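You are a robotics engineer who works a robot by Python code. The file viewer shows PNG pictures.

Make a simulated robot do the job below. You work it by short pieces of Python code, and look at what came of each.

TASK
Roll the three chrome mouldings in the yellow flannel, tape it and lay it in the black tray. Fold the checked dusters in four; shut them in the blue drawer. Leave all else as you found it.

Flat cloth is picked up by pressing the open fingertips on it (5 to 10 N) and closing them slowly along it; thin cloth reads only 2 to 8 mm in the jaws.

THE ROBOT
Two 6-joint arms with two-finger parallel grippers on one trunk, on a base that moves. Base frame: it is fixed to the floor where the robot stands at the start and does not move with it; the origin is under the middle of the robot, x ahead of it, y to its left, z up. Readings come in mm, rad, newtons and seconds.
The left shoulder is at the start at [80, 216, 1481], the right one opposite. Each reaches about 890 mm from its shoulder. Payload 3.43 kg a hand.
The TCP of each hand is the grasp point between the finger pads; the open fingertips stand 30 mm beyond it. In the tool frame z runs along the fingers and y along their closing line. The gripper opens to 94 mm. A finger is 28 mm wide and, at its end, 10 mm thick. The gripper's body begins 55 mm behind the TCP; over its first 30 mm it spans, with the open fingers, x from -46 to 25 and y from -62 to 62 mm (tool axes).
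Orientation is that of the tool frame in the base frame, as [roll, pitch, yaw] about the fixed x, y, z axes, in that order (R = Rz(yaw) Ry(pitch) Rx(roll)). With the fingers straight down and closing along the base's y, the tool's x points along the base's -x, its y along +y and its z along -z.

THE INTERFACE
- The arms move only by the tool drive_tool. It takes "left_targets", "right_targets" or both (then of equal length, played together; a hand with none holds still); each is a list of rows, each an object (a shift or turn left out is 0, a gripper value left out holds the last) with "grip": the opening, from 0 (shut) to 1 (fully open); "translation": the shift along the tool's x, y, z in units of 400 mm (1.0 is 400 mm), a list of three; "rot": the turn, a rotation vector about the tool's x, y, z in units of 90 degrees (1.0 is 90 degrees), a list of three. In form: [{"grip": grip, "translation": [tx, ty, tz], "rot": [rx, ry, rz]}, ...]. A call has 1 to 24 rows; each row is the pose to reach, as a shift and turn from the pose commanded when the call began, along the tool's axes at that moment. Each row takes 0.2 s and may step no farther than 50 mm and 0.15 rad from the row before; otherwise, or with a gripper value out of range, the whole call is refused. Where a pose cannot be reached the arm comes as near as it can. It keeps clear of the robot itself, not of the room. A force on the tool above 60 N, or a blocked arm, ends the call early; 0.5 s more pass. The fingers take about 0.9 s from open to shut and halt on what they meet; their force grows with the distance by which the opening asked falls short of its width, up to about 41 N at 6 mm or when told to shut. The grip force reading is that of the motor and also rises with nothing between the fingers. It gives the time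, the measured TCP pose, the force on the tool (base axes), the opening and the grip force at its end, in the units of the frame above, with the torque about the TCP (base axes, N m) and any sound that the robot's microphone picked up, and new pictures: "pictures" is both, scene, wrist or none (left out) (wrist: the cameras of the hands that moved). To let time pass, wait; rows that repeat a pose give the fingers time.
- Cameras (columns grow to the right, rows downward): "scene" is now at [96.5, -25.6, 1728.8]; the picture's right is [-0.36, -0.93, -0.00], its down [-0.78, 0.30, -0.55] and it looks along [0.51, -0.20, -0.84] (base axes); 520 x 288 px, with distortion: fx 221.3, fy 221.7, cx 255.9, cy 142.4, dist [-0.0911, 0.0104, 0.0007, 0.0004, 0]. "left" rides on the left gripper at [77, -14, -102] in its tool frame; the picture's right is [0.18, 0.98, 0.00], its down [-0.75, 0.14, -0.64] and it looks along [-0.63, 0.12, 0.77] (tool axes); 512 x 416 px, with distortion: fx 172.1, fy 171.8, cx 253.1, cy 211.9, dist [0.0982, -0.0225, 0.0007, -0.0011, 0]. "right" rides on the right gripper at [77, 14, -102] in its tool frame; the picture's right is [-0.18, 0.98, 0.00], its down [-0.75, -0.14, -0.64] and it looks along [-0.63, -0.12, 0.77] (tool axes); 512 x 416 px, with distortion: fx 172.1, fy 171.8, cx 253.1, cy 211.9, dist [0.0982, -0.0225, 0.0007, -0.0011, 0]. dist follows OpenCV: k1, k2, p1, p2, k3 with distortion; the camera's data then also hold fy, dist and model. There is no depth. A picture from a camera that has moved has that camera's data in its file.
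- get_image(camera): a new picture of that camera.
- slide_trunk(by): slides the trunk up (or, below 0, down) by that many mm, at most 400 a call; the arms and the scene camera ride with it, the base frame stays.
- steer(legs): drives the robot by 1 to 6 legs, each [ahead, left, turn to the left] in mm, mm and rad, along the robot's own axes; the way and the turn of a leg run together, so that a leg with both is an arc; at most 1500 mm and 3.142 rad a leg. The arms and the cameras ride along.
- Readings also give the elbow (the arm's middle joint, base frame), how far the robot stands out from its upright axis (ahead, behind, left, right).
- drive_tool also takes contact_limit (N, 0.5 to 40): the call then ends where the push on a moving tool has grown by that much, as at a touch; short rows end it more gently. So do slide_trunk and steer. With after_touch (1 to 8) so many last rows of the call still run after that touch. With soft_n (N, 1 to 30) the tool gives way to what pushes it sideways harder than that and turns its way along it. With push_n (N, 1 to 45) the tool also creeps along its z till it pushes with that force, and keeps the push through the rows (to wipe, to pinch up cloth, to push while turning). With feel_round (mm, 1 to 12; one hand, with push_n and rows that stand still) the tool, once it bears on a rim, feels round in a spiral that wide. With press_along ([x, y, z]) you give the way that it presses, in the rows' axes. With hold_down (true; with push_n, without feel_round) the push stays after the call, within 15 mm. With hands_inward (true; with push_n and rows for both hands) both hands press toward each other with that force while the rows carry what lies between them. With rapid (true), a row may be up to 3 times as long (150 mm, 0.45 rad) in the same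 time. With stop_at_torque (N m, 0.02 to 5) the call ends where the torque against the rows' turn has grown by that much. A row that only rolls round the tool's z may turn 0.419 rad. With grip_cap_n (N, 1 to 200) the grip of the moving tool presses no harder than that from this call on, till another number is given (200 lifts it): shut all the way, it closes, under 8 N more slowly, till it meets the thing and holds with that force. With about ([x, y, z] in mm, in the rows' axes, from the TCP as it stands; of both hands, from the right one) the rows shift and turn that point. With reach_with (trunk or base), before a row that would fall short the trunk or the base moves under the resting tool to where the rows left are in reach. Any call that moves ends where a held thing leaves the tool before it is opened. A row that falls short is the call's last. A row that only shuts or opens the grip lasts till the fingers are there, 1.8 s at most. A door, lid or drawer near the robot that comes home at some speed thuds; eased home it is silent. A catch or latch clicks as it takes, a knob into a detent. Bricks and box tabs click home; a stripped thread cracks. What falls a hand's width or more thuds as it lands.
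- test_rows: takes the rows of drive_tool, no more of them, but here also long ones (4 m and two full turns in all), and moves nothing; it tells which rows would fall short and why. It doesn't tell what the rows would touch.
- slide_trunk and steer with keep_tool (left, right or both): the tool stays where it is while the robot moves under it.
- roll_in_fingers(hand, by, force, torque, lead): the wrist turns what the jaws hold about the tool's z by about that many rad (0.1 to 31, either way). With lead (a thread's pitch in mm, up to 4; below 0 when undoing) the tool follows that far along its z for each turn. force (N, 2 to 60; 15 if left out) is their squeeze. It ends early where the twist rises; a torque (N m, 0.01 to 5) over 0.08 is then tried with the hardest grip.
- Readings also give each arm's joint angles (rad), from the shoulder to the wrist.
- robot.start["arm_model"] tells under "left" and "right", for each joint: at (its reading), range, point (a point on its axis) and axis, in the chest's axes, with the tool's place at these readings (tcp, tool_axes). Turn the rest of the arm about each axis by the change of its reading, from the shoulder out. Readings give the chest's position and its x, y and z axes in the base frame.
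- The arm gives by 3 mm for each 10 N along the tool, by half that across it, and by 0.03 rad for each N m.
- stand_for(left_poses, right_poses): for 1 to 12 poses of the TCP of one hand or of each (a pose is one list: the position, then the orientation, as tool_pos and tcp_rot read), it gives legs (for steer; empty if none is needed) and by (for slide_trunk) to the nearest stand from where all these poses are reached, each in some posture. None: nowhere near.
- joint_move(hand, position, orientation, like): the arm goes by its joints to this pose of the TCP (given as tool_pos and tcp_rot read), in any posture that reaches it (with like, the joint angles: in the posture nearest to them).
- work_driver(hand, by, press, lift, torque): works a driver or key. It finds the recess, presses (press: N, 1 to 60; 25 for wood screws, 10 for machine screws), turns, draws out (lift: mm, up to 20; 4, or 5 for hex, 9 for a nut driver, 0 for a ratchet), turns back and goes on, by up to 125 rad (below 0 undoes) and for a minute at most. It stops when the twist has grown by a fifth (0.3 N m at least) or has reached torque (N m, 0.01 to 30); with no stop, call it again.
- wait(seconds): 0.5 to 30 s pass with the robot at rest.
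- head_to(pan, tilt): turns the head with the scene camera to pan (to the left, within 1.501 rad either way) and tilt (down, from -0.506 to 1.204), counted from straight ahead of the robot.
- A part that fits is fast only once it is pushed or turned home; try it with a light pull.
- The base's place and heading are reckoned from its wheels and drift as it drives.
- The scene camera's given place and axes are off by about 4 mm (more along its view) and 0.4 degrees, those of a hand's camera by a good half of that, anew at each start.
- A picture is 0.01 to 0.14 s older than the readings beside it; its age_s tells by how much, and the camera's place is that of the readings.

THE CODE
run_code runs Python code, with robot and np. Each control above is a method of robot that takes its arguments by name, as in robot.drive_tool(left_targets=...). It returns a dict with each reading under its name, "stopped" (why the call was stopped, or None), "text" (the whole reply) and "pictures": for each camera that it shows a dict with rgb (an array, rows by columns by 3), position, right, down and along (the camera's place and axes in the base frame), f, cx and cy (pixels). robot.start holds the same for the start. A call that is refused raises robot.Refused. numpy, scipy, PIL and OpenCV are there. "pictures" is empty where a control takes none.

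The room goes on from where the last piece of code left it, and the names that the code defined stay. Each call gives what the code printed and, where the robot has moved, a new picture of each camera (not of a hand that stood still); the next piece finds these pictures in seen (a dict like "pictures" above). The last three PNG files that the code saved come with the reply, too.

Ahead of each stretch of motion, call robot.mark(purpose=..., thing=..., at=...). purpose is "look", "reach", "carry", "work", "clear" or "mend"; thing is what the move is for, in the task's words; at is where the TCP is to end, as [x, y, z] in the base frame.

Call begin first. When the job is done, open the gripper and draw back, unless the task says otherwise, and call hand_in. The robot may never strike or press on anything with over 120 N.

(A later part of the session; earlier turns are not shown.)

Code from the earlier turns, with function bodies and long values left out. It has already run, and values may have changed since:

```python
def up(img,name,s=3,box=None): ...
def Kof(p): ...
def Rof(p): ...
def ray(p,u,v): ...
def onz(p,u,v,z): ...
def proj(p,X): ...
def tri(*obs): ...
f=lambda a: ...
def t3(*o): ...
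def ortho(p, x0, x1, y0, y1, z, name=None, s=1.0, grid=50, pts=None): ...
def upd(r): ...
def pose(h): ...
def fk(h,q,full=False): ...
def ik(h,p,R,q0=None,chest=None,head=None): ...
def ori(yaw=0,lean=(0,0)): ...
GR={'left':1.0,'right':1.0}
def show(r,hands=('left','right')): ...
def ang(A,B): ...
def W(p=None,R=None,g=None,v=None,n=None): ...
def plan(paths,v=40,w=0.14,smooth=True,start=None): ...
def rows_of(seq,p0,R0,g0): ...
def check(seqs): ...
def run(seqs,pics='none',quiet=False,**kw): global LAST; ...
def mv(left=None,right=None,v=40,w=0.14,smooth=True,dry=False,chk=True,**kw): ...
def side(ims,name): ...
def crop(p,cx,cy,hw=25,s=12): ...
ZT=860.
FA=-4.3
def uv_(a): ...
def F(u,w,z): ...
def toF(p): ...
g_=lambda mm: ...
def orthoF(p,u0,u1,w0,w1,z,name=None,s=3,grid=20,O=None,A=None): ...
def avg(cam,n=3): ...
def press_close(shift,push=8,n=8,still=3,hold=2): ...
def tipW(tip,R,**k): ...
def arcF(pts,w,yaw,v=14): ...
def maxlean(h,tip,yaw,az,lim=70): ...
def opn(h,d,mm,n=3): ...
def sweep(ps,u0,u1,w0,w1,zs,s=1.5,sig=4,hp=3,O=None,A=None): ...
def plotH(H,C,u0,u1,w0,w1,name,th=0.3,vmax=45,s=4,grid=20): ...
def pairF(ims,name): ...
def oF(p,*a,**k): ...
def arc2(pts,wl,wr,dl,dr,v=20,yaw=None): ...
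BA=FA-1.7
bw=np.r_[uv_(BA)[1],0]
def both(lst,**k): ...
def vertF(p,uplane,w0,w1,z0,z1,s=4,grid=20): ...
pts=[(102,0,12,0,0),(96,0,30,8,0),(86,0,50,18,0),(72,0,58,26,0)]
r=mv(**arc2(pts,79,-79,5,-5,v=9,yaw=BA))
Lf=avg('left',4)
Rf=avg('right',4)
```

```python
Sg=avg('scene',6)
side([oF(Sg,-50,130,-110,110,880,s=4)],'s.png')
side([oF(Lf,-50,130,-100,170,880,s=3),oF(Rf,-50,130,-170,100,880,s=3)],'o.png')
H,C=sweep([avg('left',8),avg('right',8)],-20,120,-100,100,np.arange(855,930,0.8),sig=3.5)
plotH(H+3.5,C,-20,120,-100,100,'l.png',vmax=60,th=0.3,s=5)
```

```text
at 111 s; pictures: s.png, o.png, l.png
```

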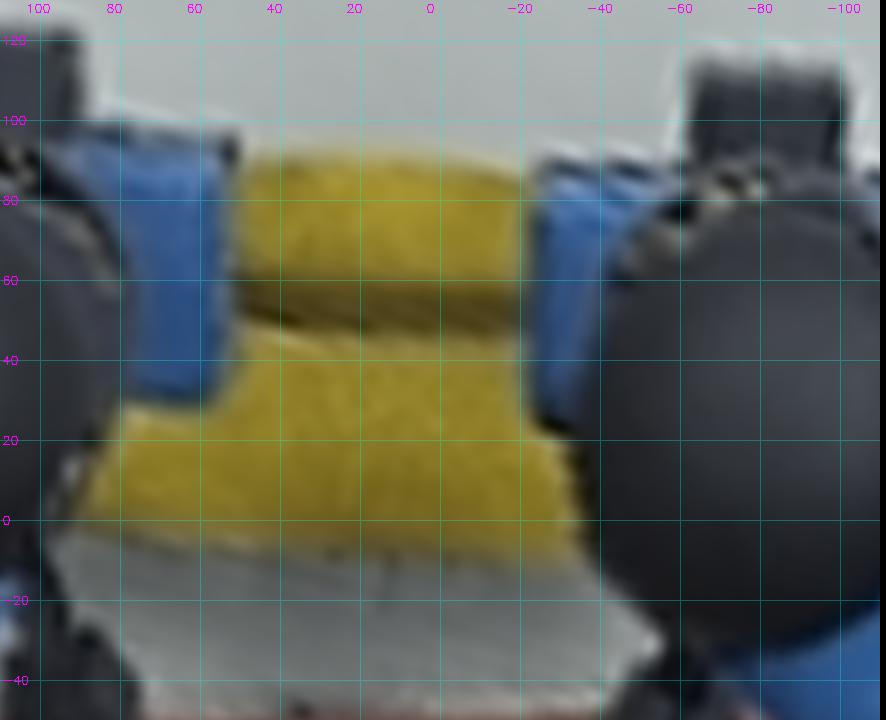

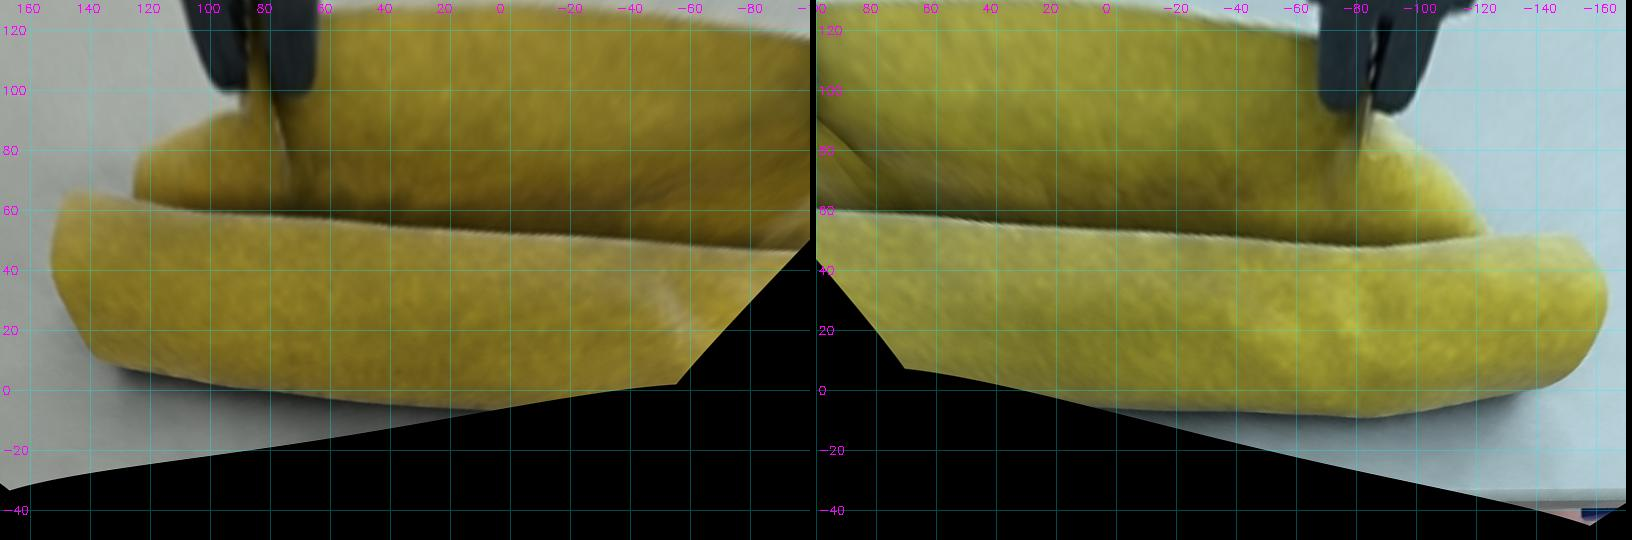

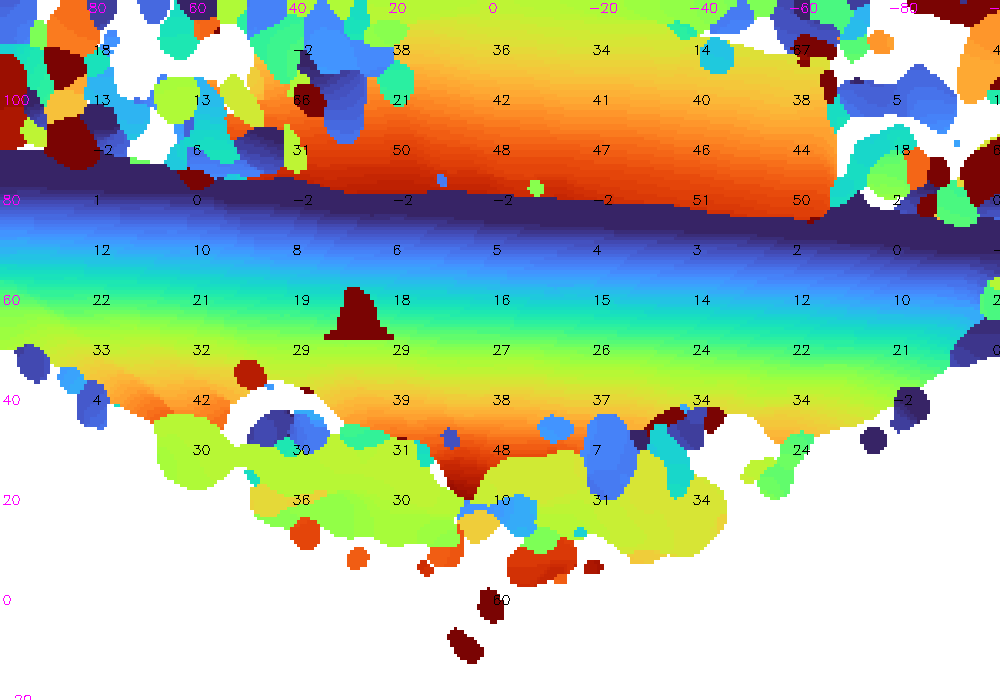

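```python
pts=[(60,0,58,32,0),(47,0,58,40,0),(38,0,54,47,0),(32,0,46,53,0)]
a=arc2(pts,79,-79,5,-5,v=8,yaw=BA)
mv(**a,dry=True)
s=plan(a,smooth=True)
print(robot.test_rows(left_targets=rows_of(s['left'],*pose('left'),0),right_targets=rows_of(s['right'],*pose('right'),0))['text'])
```

```text
check left 9 rows; bad [] max joint step 0.15 end q [-1.1, -0.62, 0.0, 1.93, -0.97, -1.03, 1.46]
check right 9 rows; bad [] max joint step 0.11 end q [-1.33, -0.47, 0.0, 1.86, -0.95, -1.28, 1.61]
right hand would fall short: row 6, 7, 8, 9 (row 6: the arm would meet the robot's body; short by 5.0 mm and 0.052 rad; no clear posture reaches the last pose from here; it does with the base 0.0 mm ahead and 100.0 to the left; it does with the tool turned by [0.122, 0.175, 0.157] rad about the base axes; with reach_with the robot looks for a place from which the rows are in reach)
at 111 s; pictures: scene
```

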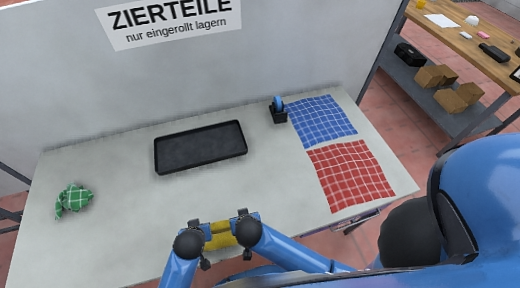

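```python
def trows(s):
    n=len(next(iter(s.values())));idx=list(range(n)) if n<=24 else [int(round(x)) for x in np.linspace(0,n-1,24)]
    return robot.test_rows(**{h+'_targets':rows_of([s[h][i] for i in idx],*pose(h),GR[h]) for h in s})['text']
def mv(left=None,right=None,v=40,w=0.14,smooth=True,dry=False,chk=True,**kw):
    paths={h:x for h,x in (('left',left),('right',right)) if x}
    s=plan(paths,v,w,smooth)
    if dry: print(trows(s));return check(s)
    if chk:
        t=trows(s)
        if 'would fall short' in t: raise RuntimeError(t)
    return run(s,**kw)
pts=[(60,0,57,30,0),(48,0,57,35,0),(39,0,52,37,0),(33,0,44,38,0)]
a=arc2(pts,79,-79,5,-5,v=8,yaw=BA)
mv(**a,dry=True)
r=mv(**a)
Lf=avg('left',4);Rf=avg('right',4)
up(Lf['rgb'],'l.png',2);up(Rf['rgb'],'r.png',2);side([oF(avg('scene',6),-50,130,-160,160,885,s=3.5)],'s.png')
```

```text
every row is in reach
check left 8 rows; bad [] max joint step 0.09 end q [-0.83, -0.58, 0.0, 2.05, -0.54, -1.05, 0.96]
check right 8 rows; bad [] max joint step 0.08 end q [-1.1, -0.46, 0.0, 1.99, -0.62, -1.26, 1.26]
t 112.8 stopped: None
  left [402.3, -181.4, 927.7] [3.119, 0.658, 3.033] F [0.2, 1.2, -0.8] open 5.8 gf 27.2 q [-0.82, -0.58, 0.0, 2.06, -0.54, -1.05, 0.95]
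  right [381.4, -339.3, 928.8] [3.119, 0.653, 3.028] F [0.1, 2.0, 4.6] open 1.9 gf 9.4 q [-1.08, -0.46, 0.0, 2.0, -0.6, -1.26, 1.24]
  >> left joints allow a turn about the tool's z of: [3.84, -1.92] | right joints allow a turn about the tool's z of: [1.745, -4.189]
at 113 s; pictures: scene, right, left, l.png, r.png, s.png
```

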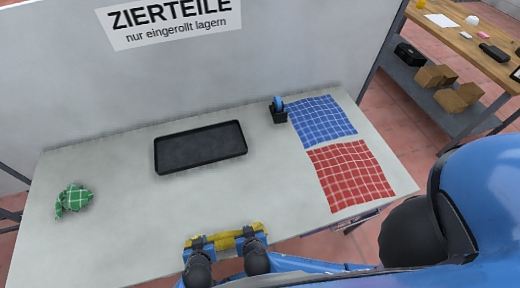

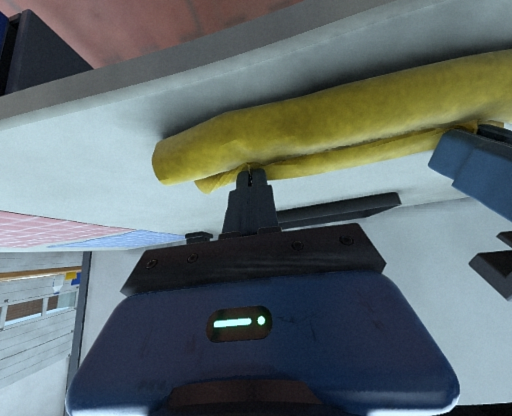

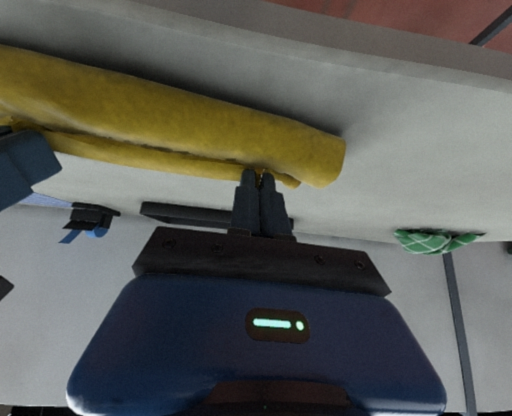

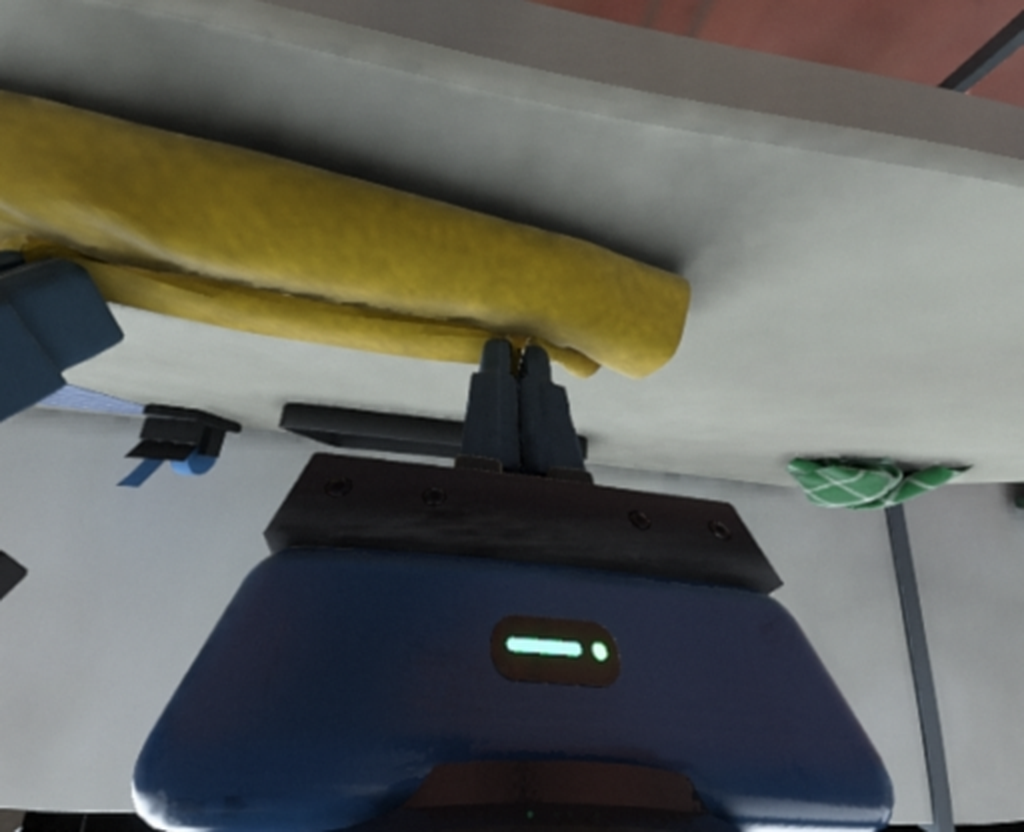

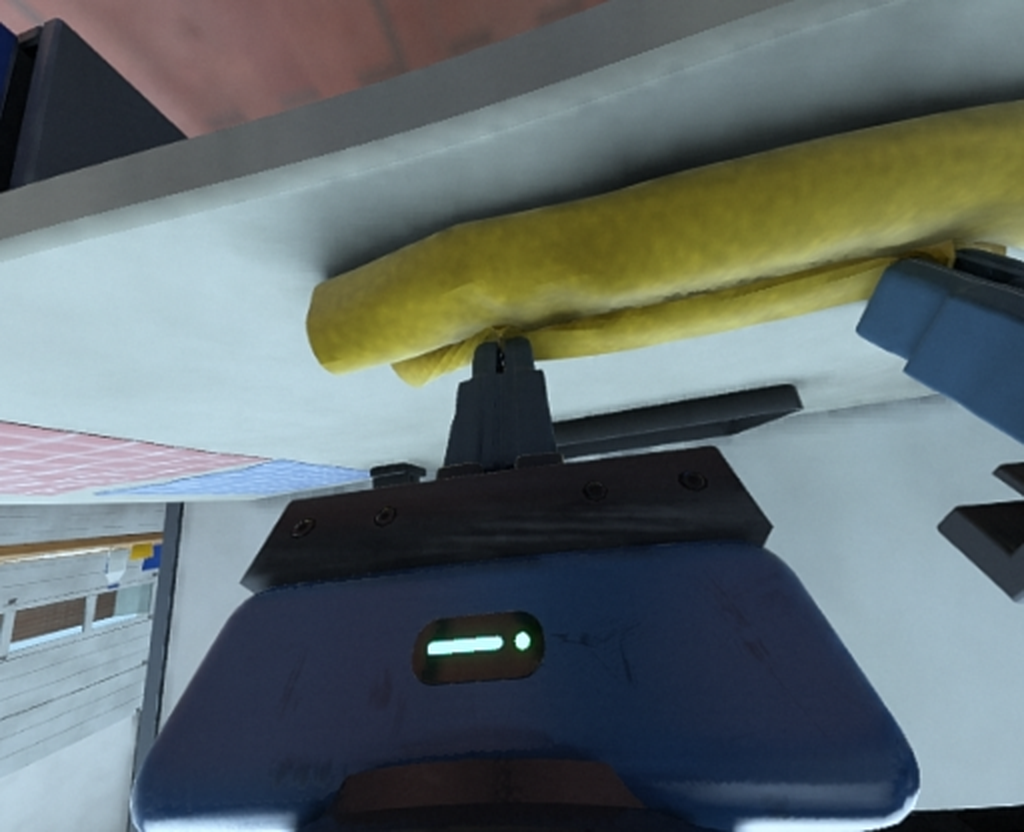

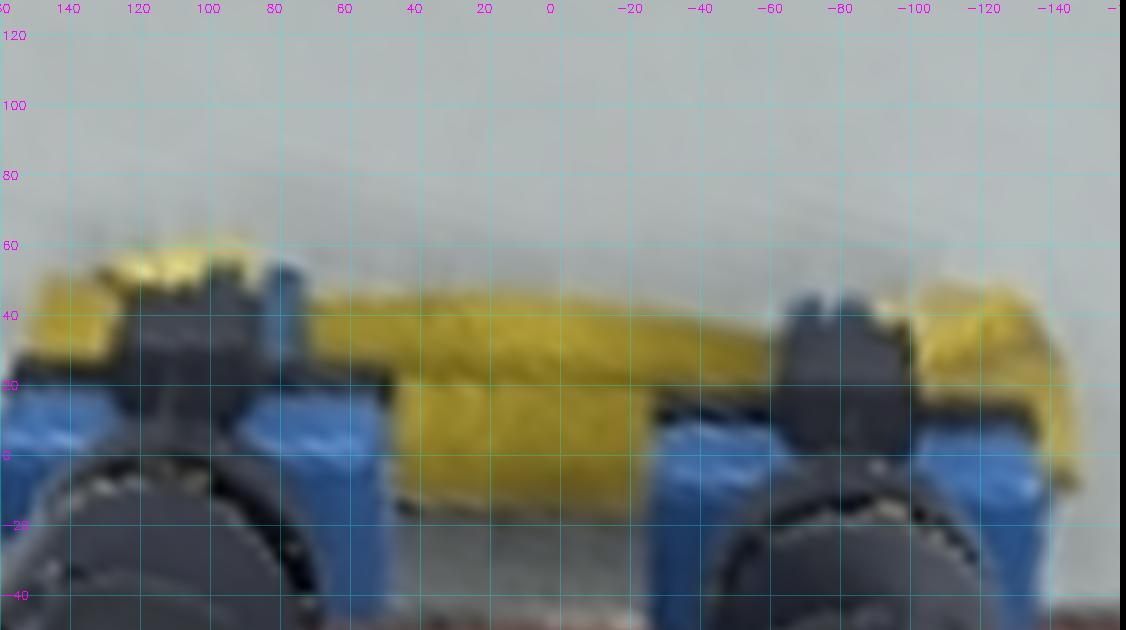

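```python
robot.mark(purpose='clear',thing='yellow flannel',at=F(30,85,985).tolist())
r=mv(left=[opn('left',3*bw,20),W(n=1)],right=[opn('right',-3*bw,20),W(n=1)],quiet=True)
r=mv(**arc2([(26,3,56,36,0),(26,6,78,26,0),(40,12,88,10,0)],79,-79,5,-5,v=14,yaw=BA))
Lf=avg('left',4);Rf=avg('right',4)
up(Lf['rgb'],'l.png',2);up(Rf['rgb'],'r.png',2);side([oF(Lf,-50,130,-100,170,885,s=3),oF(Rf,-50,130,-170,100,885,s=3)],'o.png')
```

```text
Traceback (most recent call last):
  File "code48", line 4, in <module>
    r=mv(**arc2([(26,3,56,36,0),(26,6,78,26,0),(40,12,88,10,0)],79,-79,5,-5,v=14,yaw=BA))
  File "code47", line 11, in mv
    if 'would fall short' in t: raise RuntimeError(t)
                                ^^^^^^^^^^^^^^^^^^^^^
RuntimeError: right hand would fall short: row 2 (row 2: the arm would meet the robot's body; short by 7.0 mm and 0.017 rad; another posture of the arm reaches the last pose; with reach_with the robot looks for a place from which the rows are in reach)
at 114 s; pictures: scene, right, left
```

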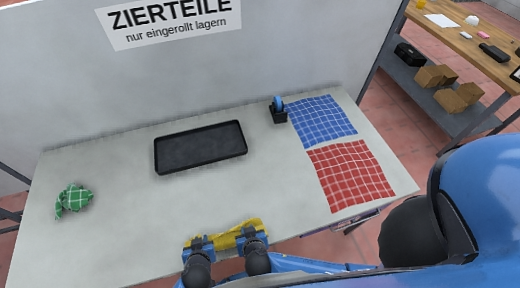

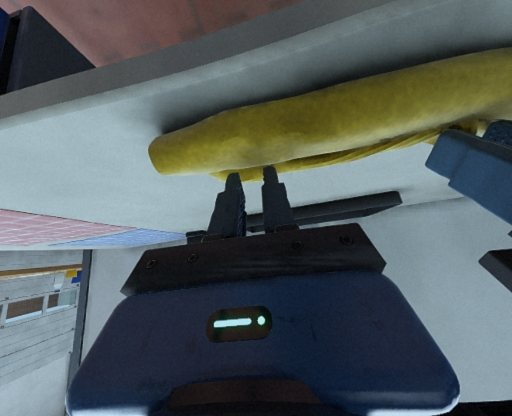

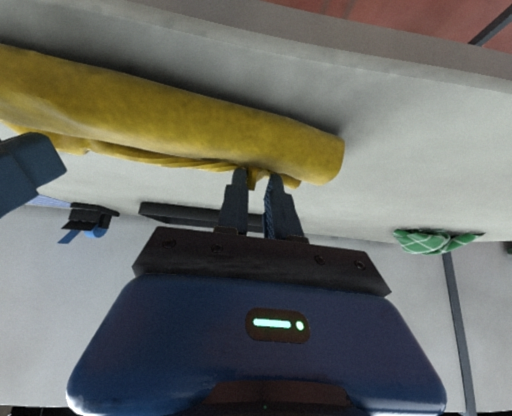

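```python
Lf=avg('left',5);Rf=avg('right',5)
side([oF(avg('scene',8),-50,130,-170,170,875,s=3.5)],'s.png')
up(np.ascontiguousarray(Lf['rgb'][::-1,::-1]),'l.png',4,(140,190,512,400));up(np.ascontiguousarray(Rf['rgb'][::-1,::-1]),'r.png',4,(0,190,380,400))
```

```text
at 114 s; pictures: s.png, l.png, r.png
```

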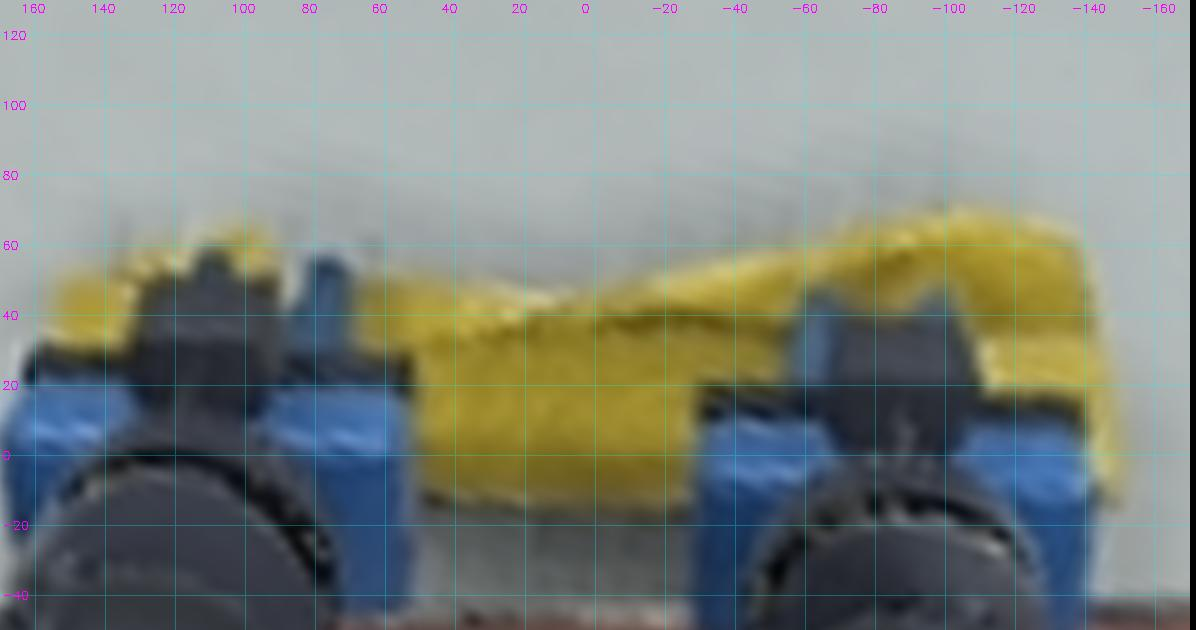

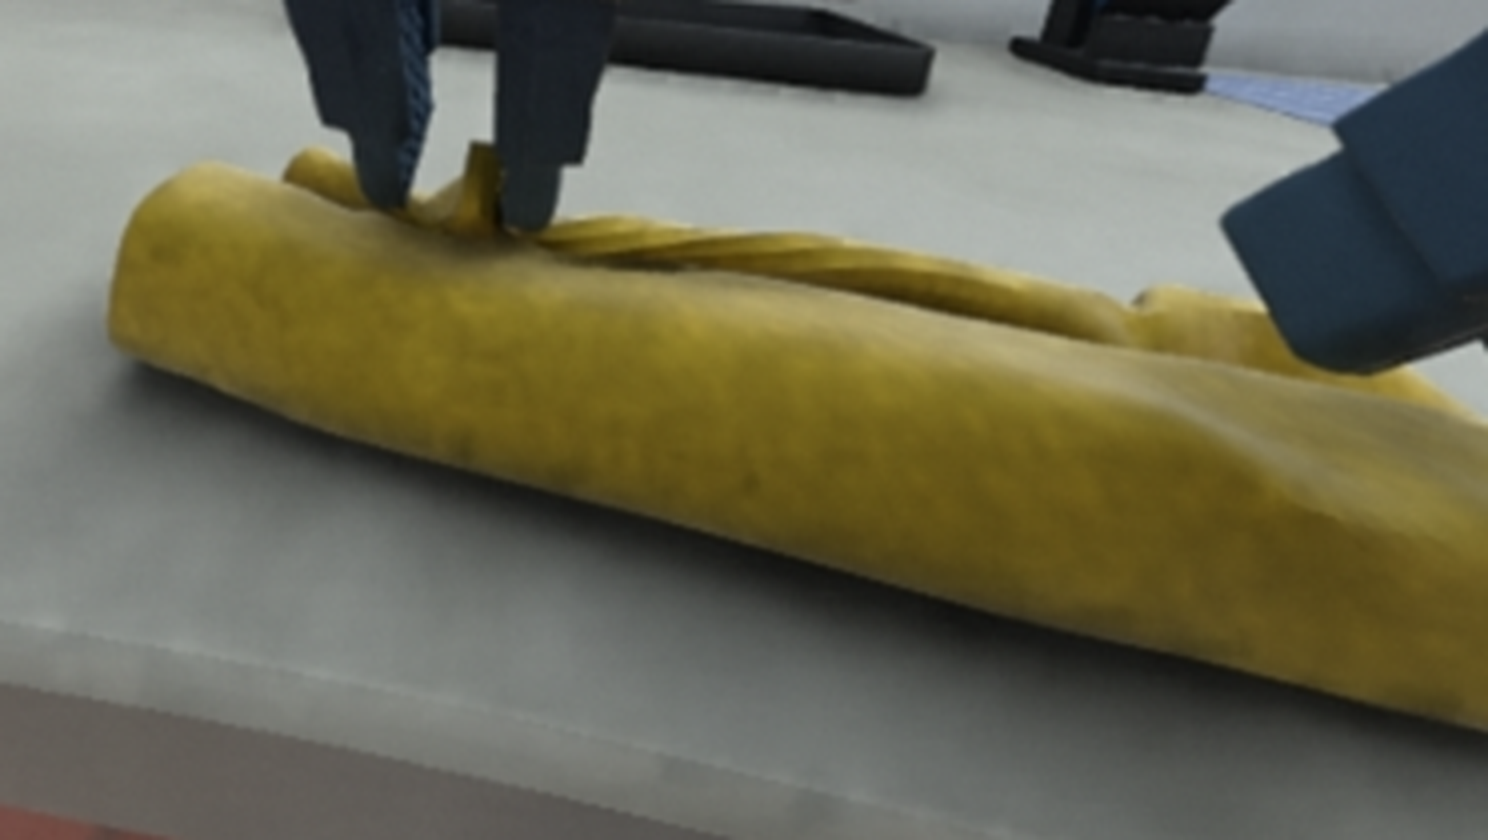

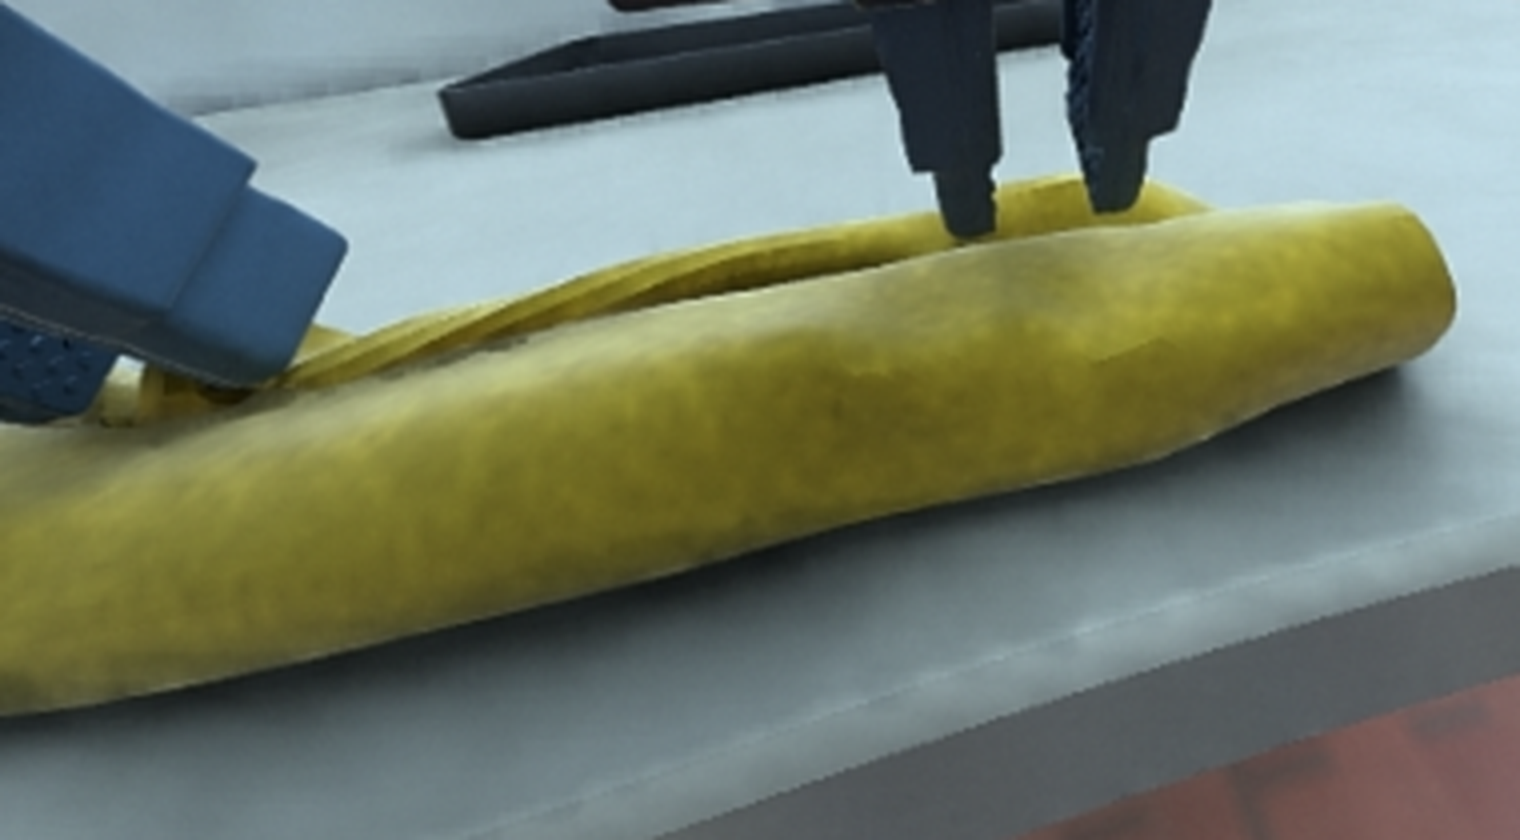

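```python
robot.mark(purpose='mend',thing='yellow flannel, last flap',at=F(95,115,945).tolist())
a=arc2([(48,3,50,32,0),(72,8,50,20,0),(98,34,58,0,0)],79,-79,5,-5,v=16,yaw=BA)
a['left'][-1]['g']=a['right'][-1]['g']=g_(32)
r=mv(**a)
Lf=avg('left',4);Rf=avg('right',4)
up(Lf['rgb'],'l.png',2);up(Rf['rgb'],'r.png',2);side([oF(Lf,-50,150,-100,170,865,s=3),oF(Rf,-50,150,-170,100,865,s=3)],'o.png')
```

```text
t 116.2 stopped: None
  left [487.3, -153.8, 948.7] [-3.138, 0.005, 3.039] F [0.4, 0.4, -0.3] open 32.0 gf 0.1 q [-0.24, -0.11, 0.0, 1.91, 0.0, -1.8, 0.19]
  right [460.8, -378.3, 947.4] [-3.138, -0.009, 3.039] F [-1.5, 0.1, 2.3] open 32.0 gf 0.0 q [-0.42, -0.09, 0.0, 1.88, 0.0, -1.81, 0.46]
  >> left joints allow a turn about the tool's z of: [3.142, -2.793] | right joints allow a turn about the tool's z of: [2.443, -3.316]
at 116 s; pictures: scene, right, left, l.png, r.png, o.png
```

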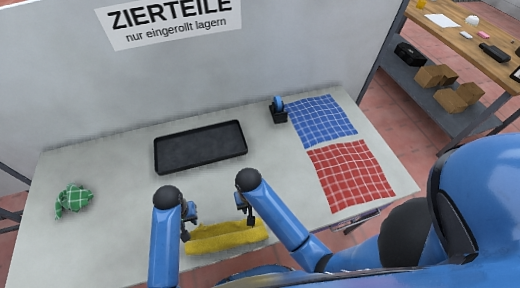

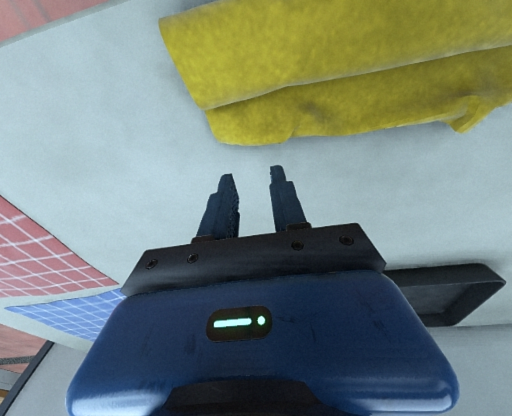

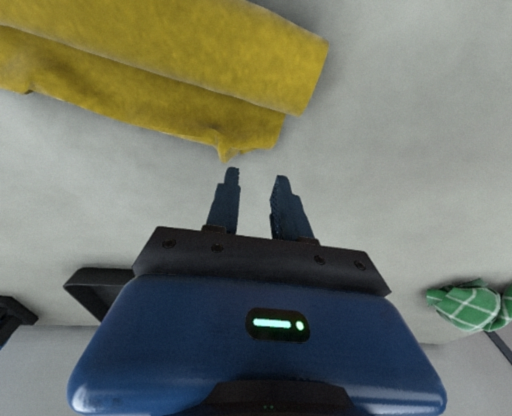

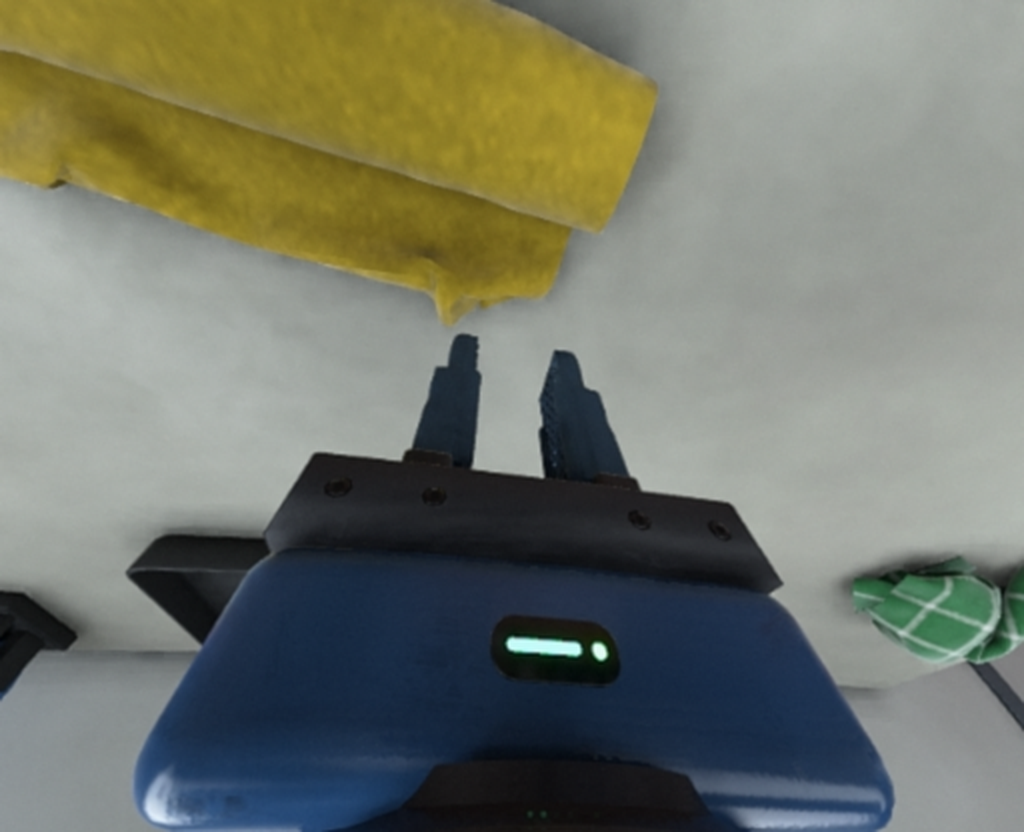

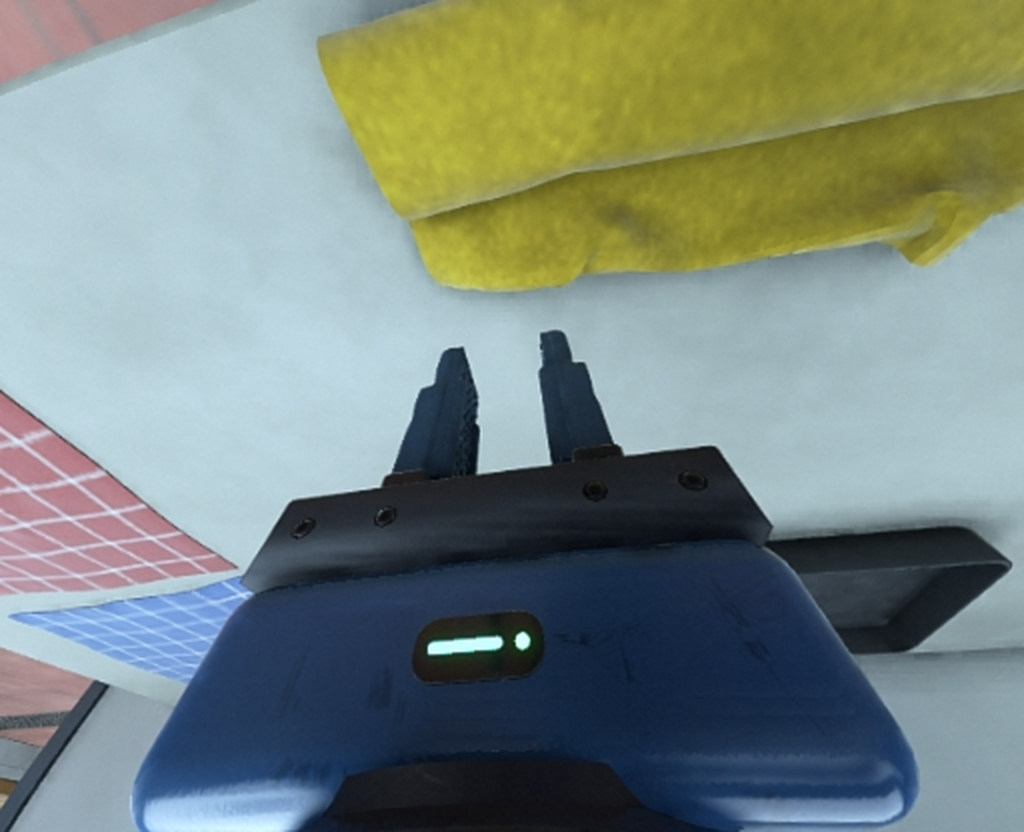

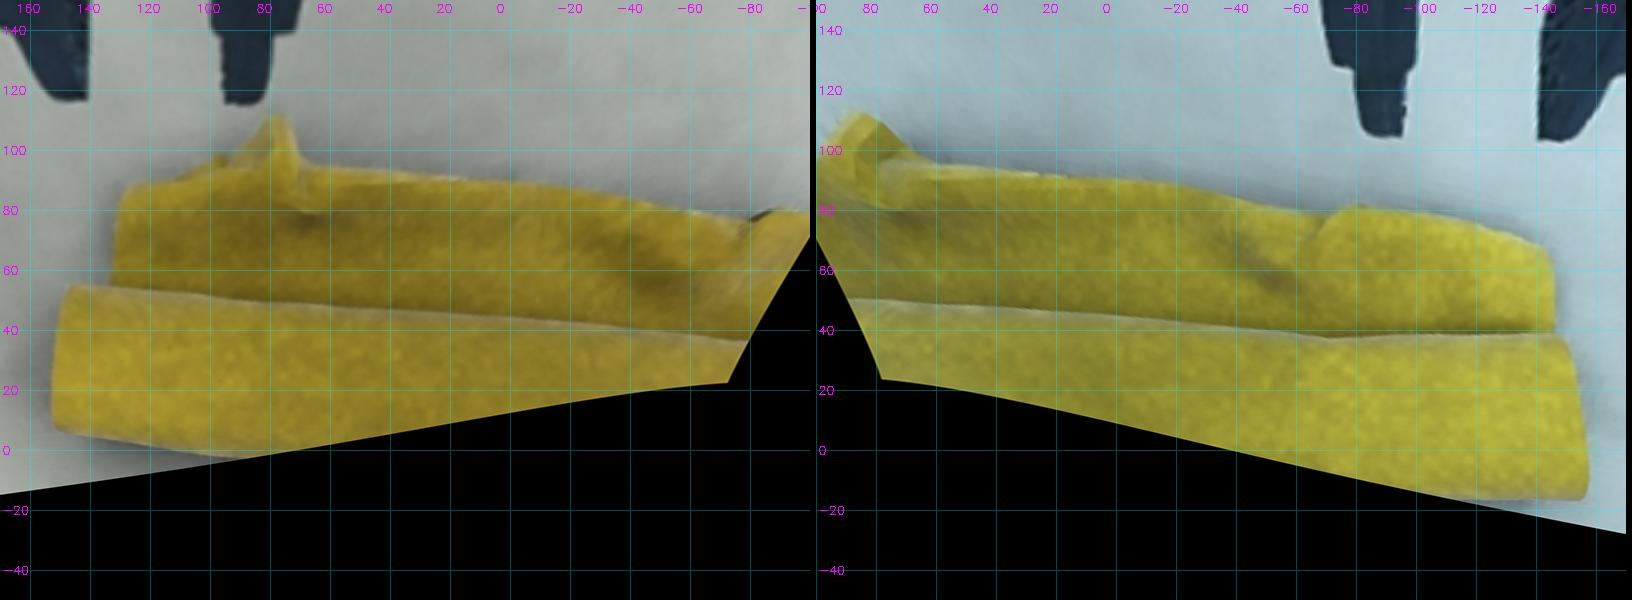

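```python
BA=FA-4.0
bu=np.r_[uv_(BA)[0],0];bw=np.r_[uv_(BA)[1],0]
RLv=ori(-90+BA);RRv=ori(90+BA)
robot.mark(purpose='mend',thing='flannel roll',at=F(21,62,896).tolist())
r=mv(left=[tipW(F(21,62,ZT+48),RLv,g=g_(64))],right=[tipW(F(11.5,-66,ZT+48),RRv,g=g_(64))])
Lf=avg('left');Rf=avg('right')
side([oF(Lf,-50,130,-20,170,876,s=3.5),oF(Rf,-50,130,-170,20,876,s=3.5)],'o.png')
```

```text
t 119.0 stopped: None
  left [401.3, -198.6, 937.8] [3.142, -0.005, 1.421] F [-0.1, 1.3, 0.7] open 64.0 gf 0.1 q [-0.51, -0.27, 0.0, 2.03, -0.0, -1.76, -1.15]
  right [382.1, -325.7, 937.9] [-3.131, -0.003, -1.716] F [-0.5, -0.9, 2.0] open 64.0 gf 0.0 q [-0.7, -0.22, 0.0, 1.98, -0.01, -1.76, -0.78]
  >> left joints allow a turn about the tool's z of: [1.745, -4.014] | right joints allow a turn about the tool's z of: [3.665, -2.094]
at 119 s; pictures: scene, right, left, o.png
```

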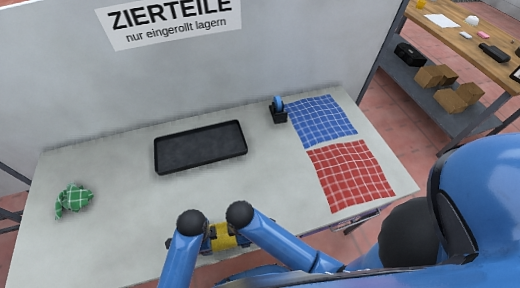

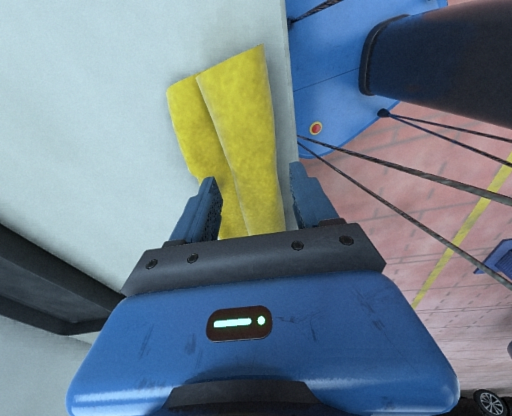

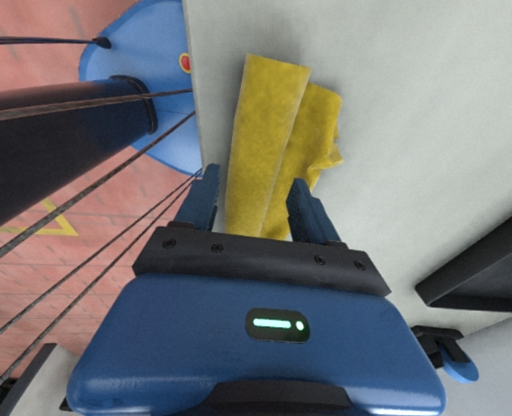

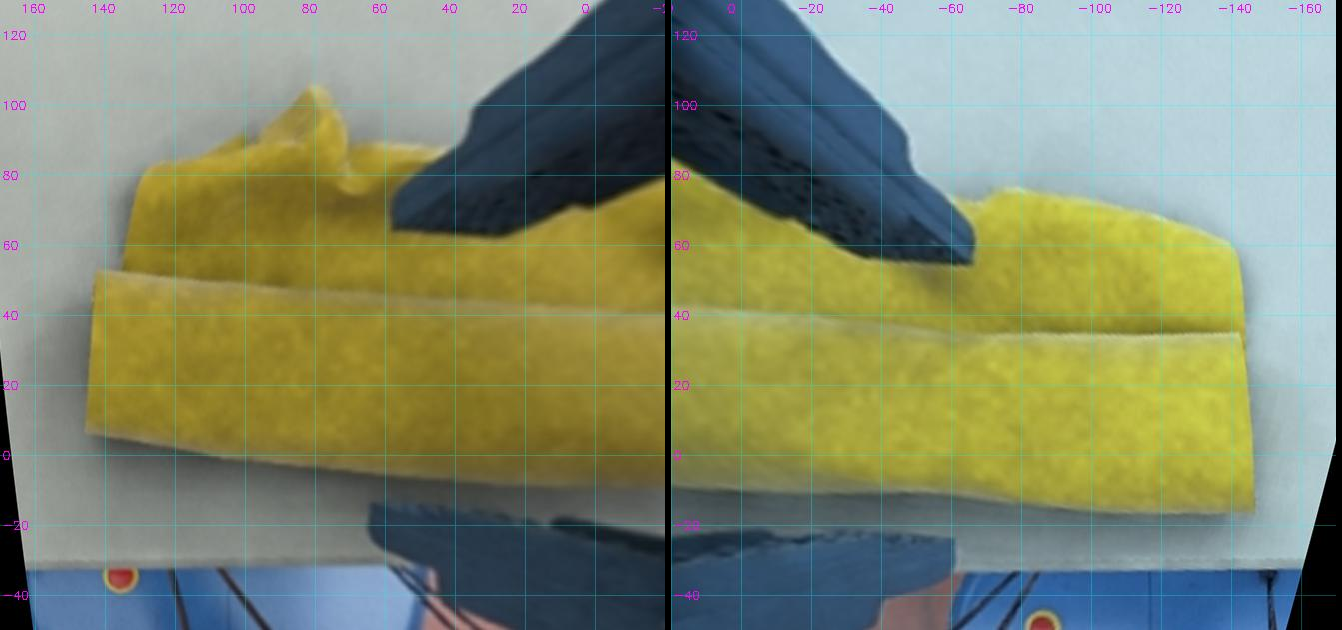

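```python
r=mv(left=[tipW(F(19.5,62,ZT+5),RLv,v=13),W(g=0,n=5),W(n=1)],right=[tipW(F(10.5,-66,ZT+5),RRv,v=13),W(g=0,n=5),W(n=1)],grip_cap_n=16,smooth=False)
assert 28<r['left_opening']<56 and 28<r['right_opening']<56
PL0,PR0=pose('left')[0],pose('right')[0];PL0[2]=PR0[2]=895
r=both([(3,14,7),(30,70,22),(150,120,30),(240,124,25)])
Lf=avg('left');Rf=avg('right');Sg=avg('scene',8)
up(Lf['rgb'],'l.png',2);up(Rf['rgb'],'r.png',2);up(Sg['rgb'],'s.png',9,(150,140,280,220))
```

```text
t 123.0 stopped: None
  left [400.2, -198.3, 895.7] [-3.138, 0.004, 1.428] F [0.3, 0.8, 2.6] open 37.4 gf 13.4 q [-0.5, -0.28, 0.0, 1.9, 0.0, -1.62, -1.15]
  right [381.9, -325.5, 895.3] [3.136, 0.007, -1.719] F [-2.3, -1.3, 6.1] open 37.8 gf 13.2 q [-0.69, -0.22, 0.0, 1.84, 0.01, -1.63, -0.79]
  >> left joints allow a turn about the tool's z of: [1.745, -4.014] | right joints allow a turn about the tool's z of: [3.665, -2.094]
t 127.1 stopped: None
  left [631.2, -232.8, 1019.6] [-3.131, 0.007, 1.424] F [-8.5, 0.7, -0.4] open 36.8 gf 16.6 q [-0.3, 0.39, 0.0, 1.5, 0.01, -1.9, -1.35]
  right [613.6, -359.2, 1020.2] [3.133, 0.004, -1.714] F [-7.0, -0.7, 2.2] open 37.8 gf 17.8 q [-0.34, 0.37, 0.0, 1.53, 0.01, -1.91, -1.15]
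  >> left joints allow a turn about the tool's z of: [1.571, -4.363] | right joints allow a turn about the tool's z of: [4.014, -1.745]
at 127 s; pictures: scene, right, left, l.png, r.png, s.png
```

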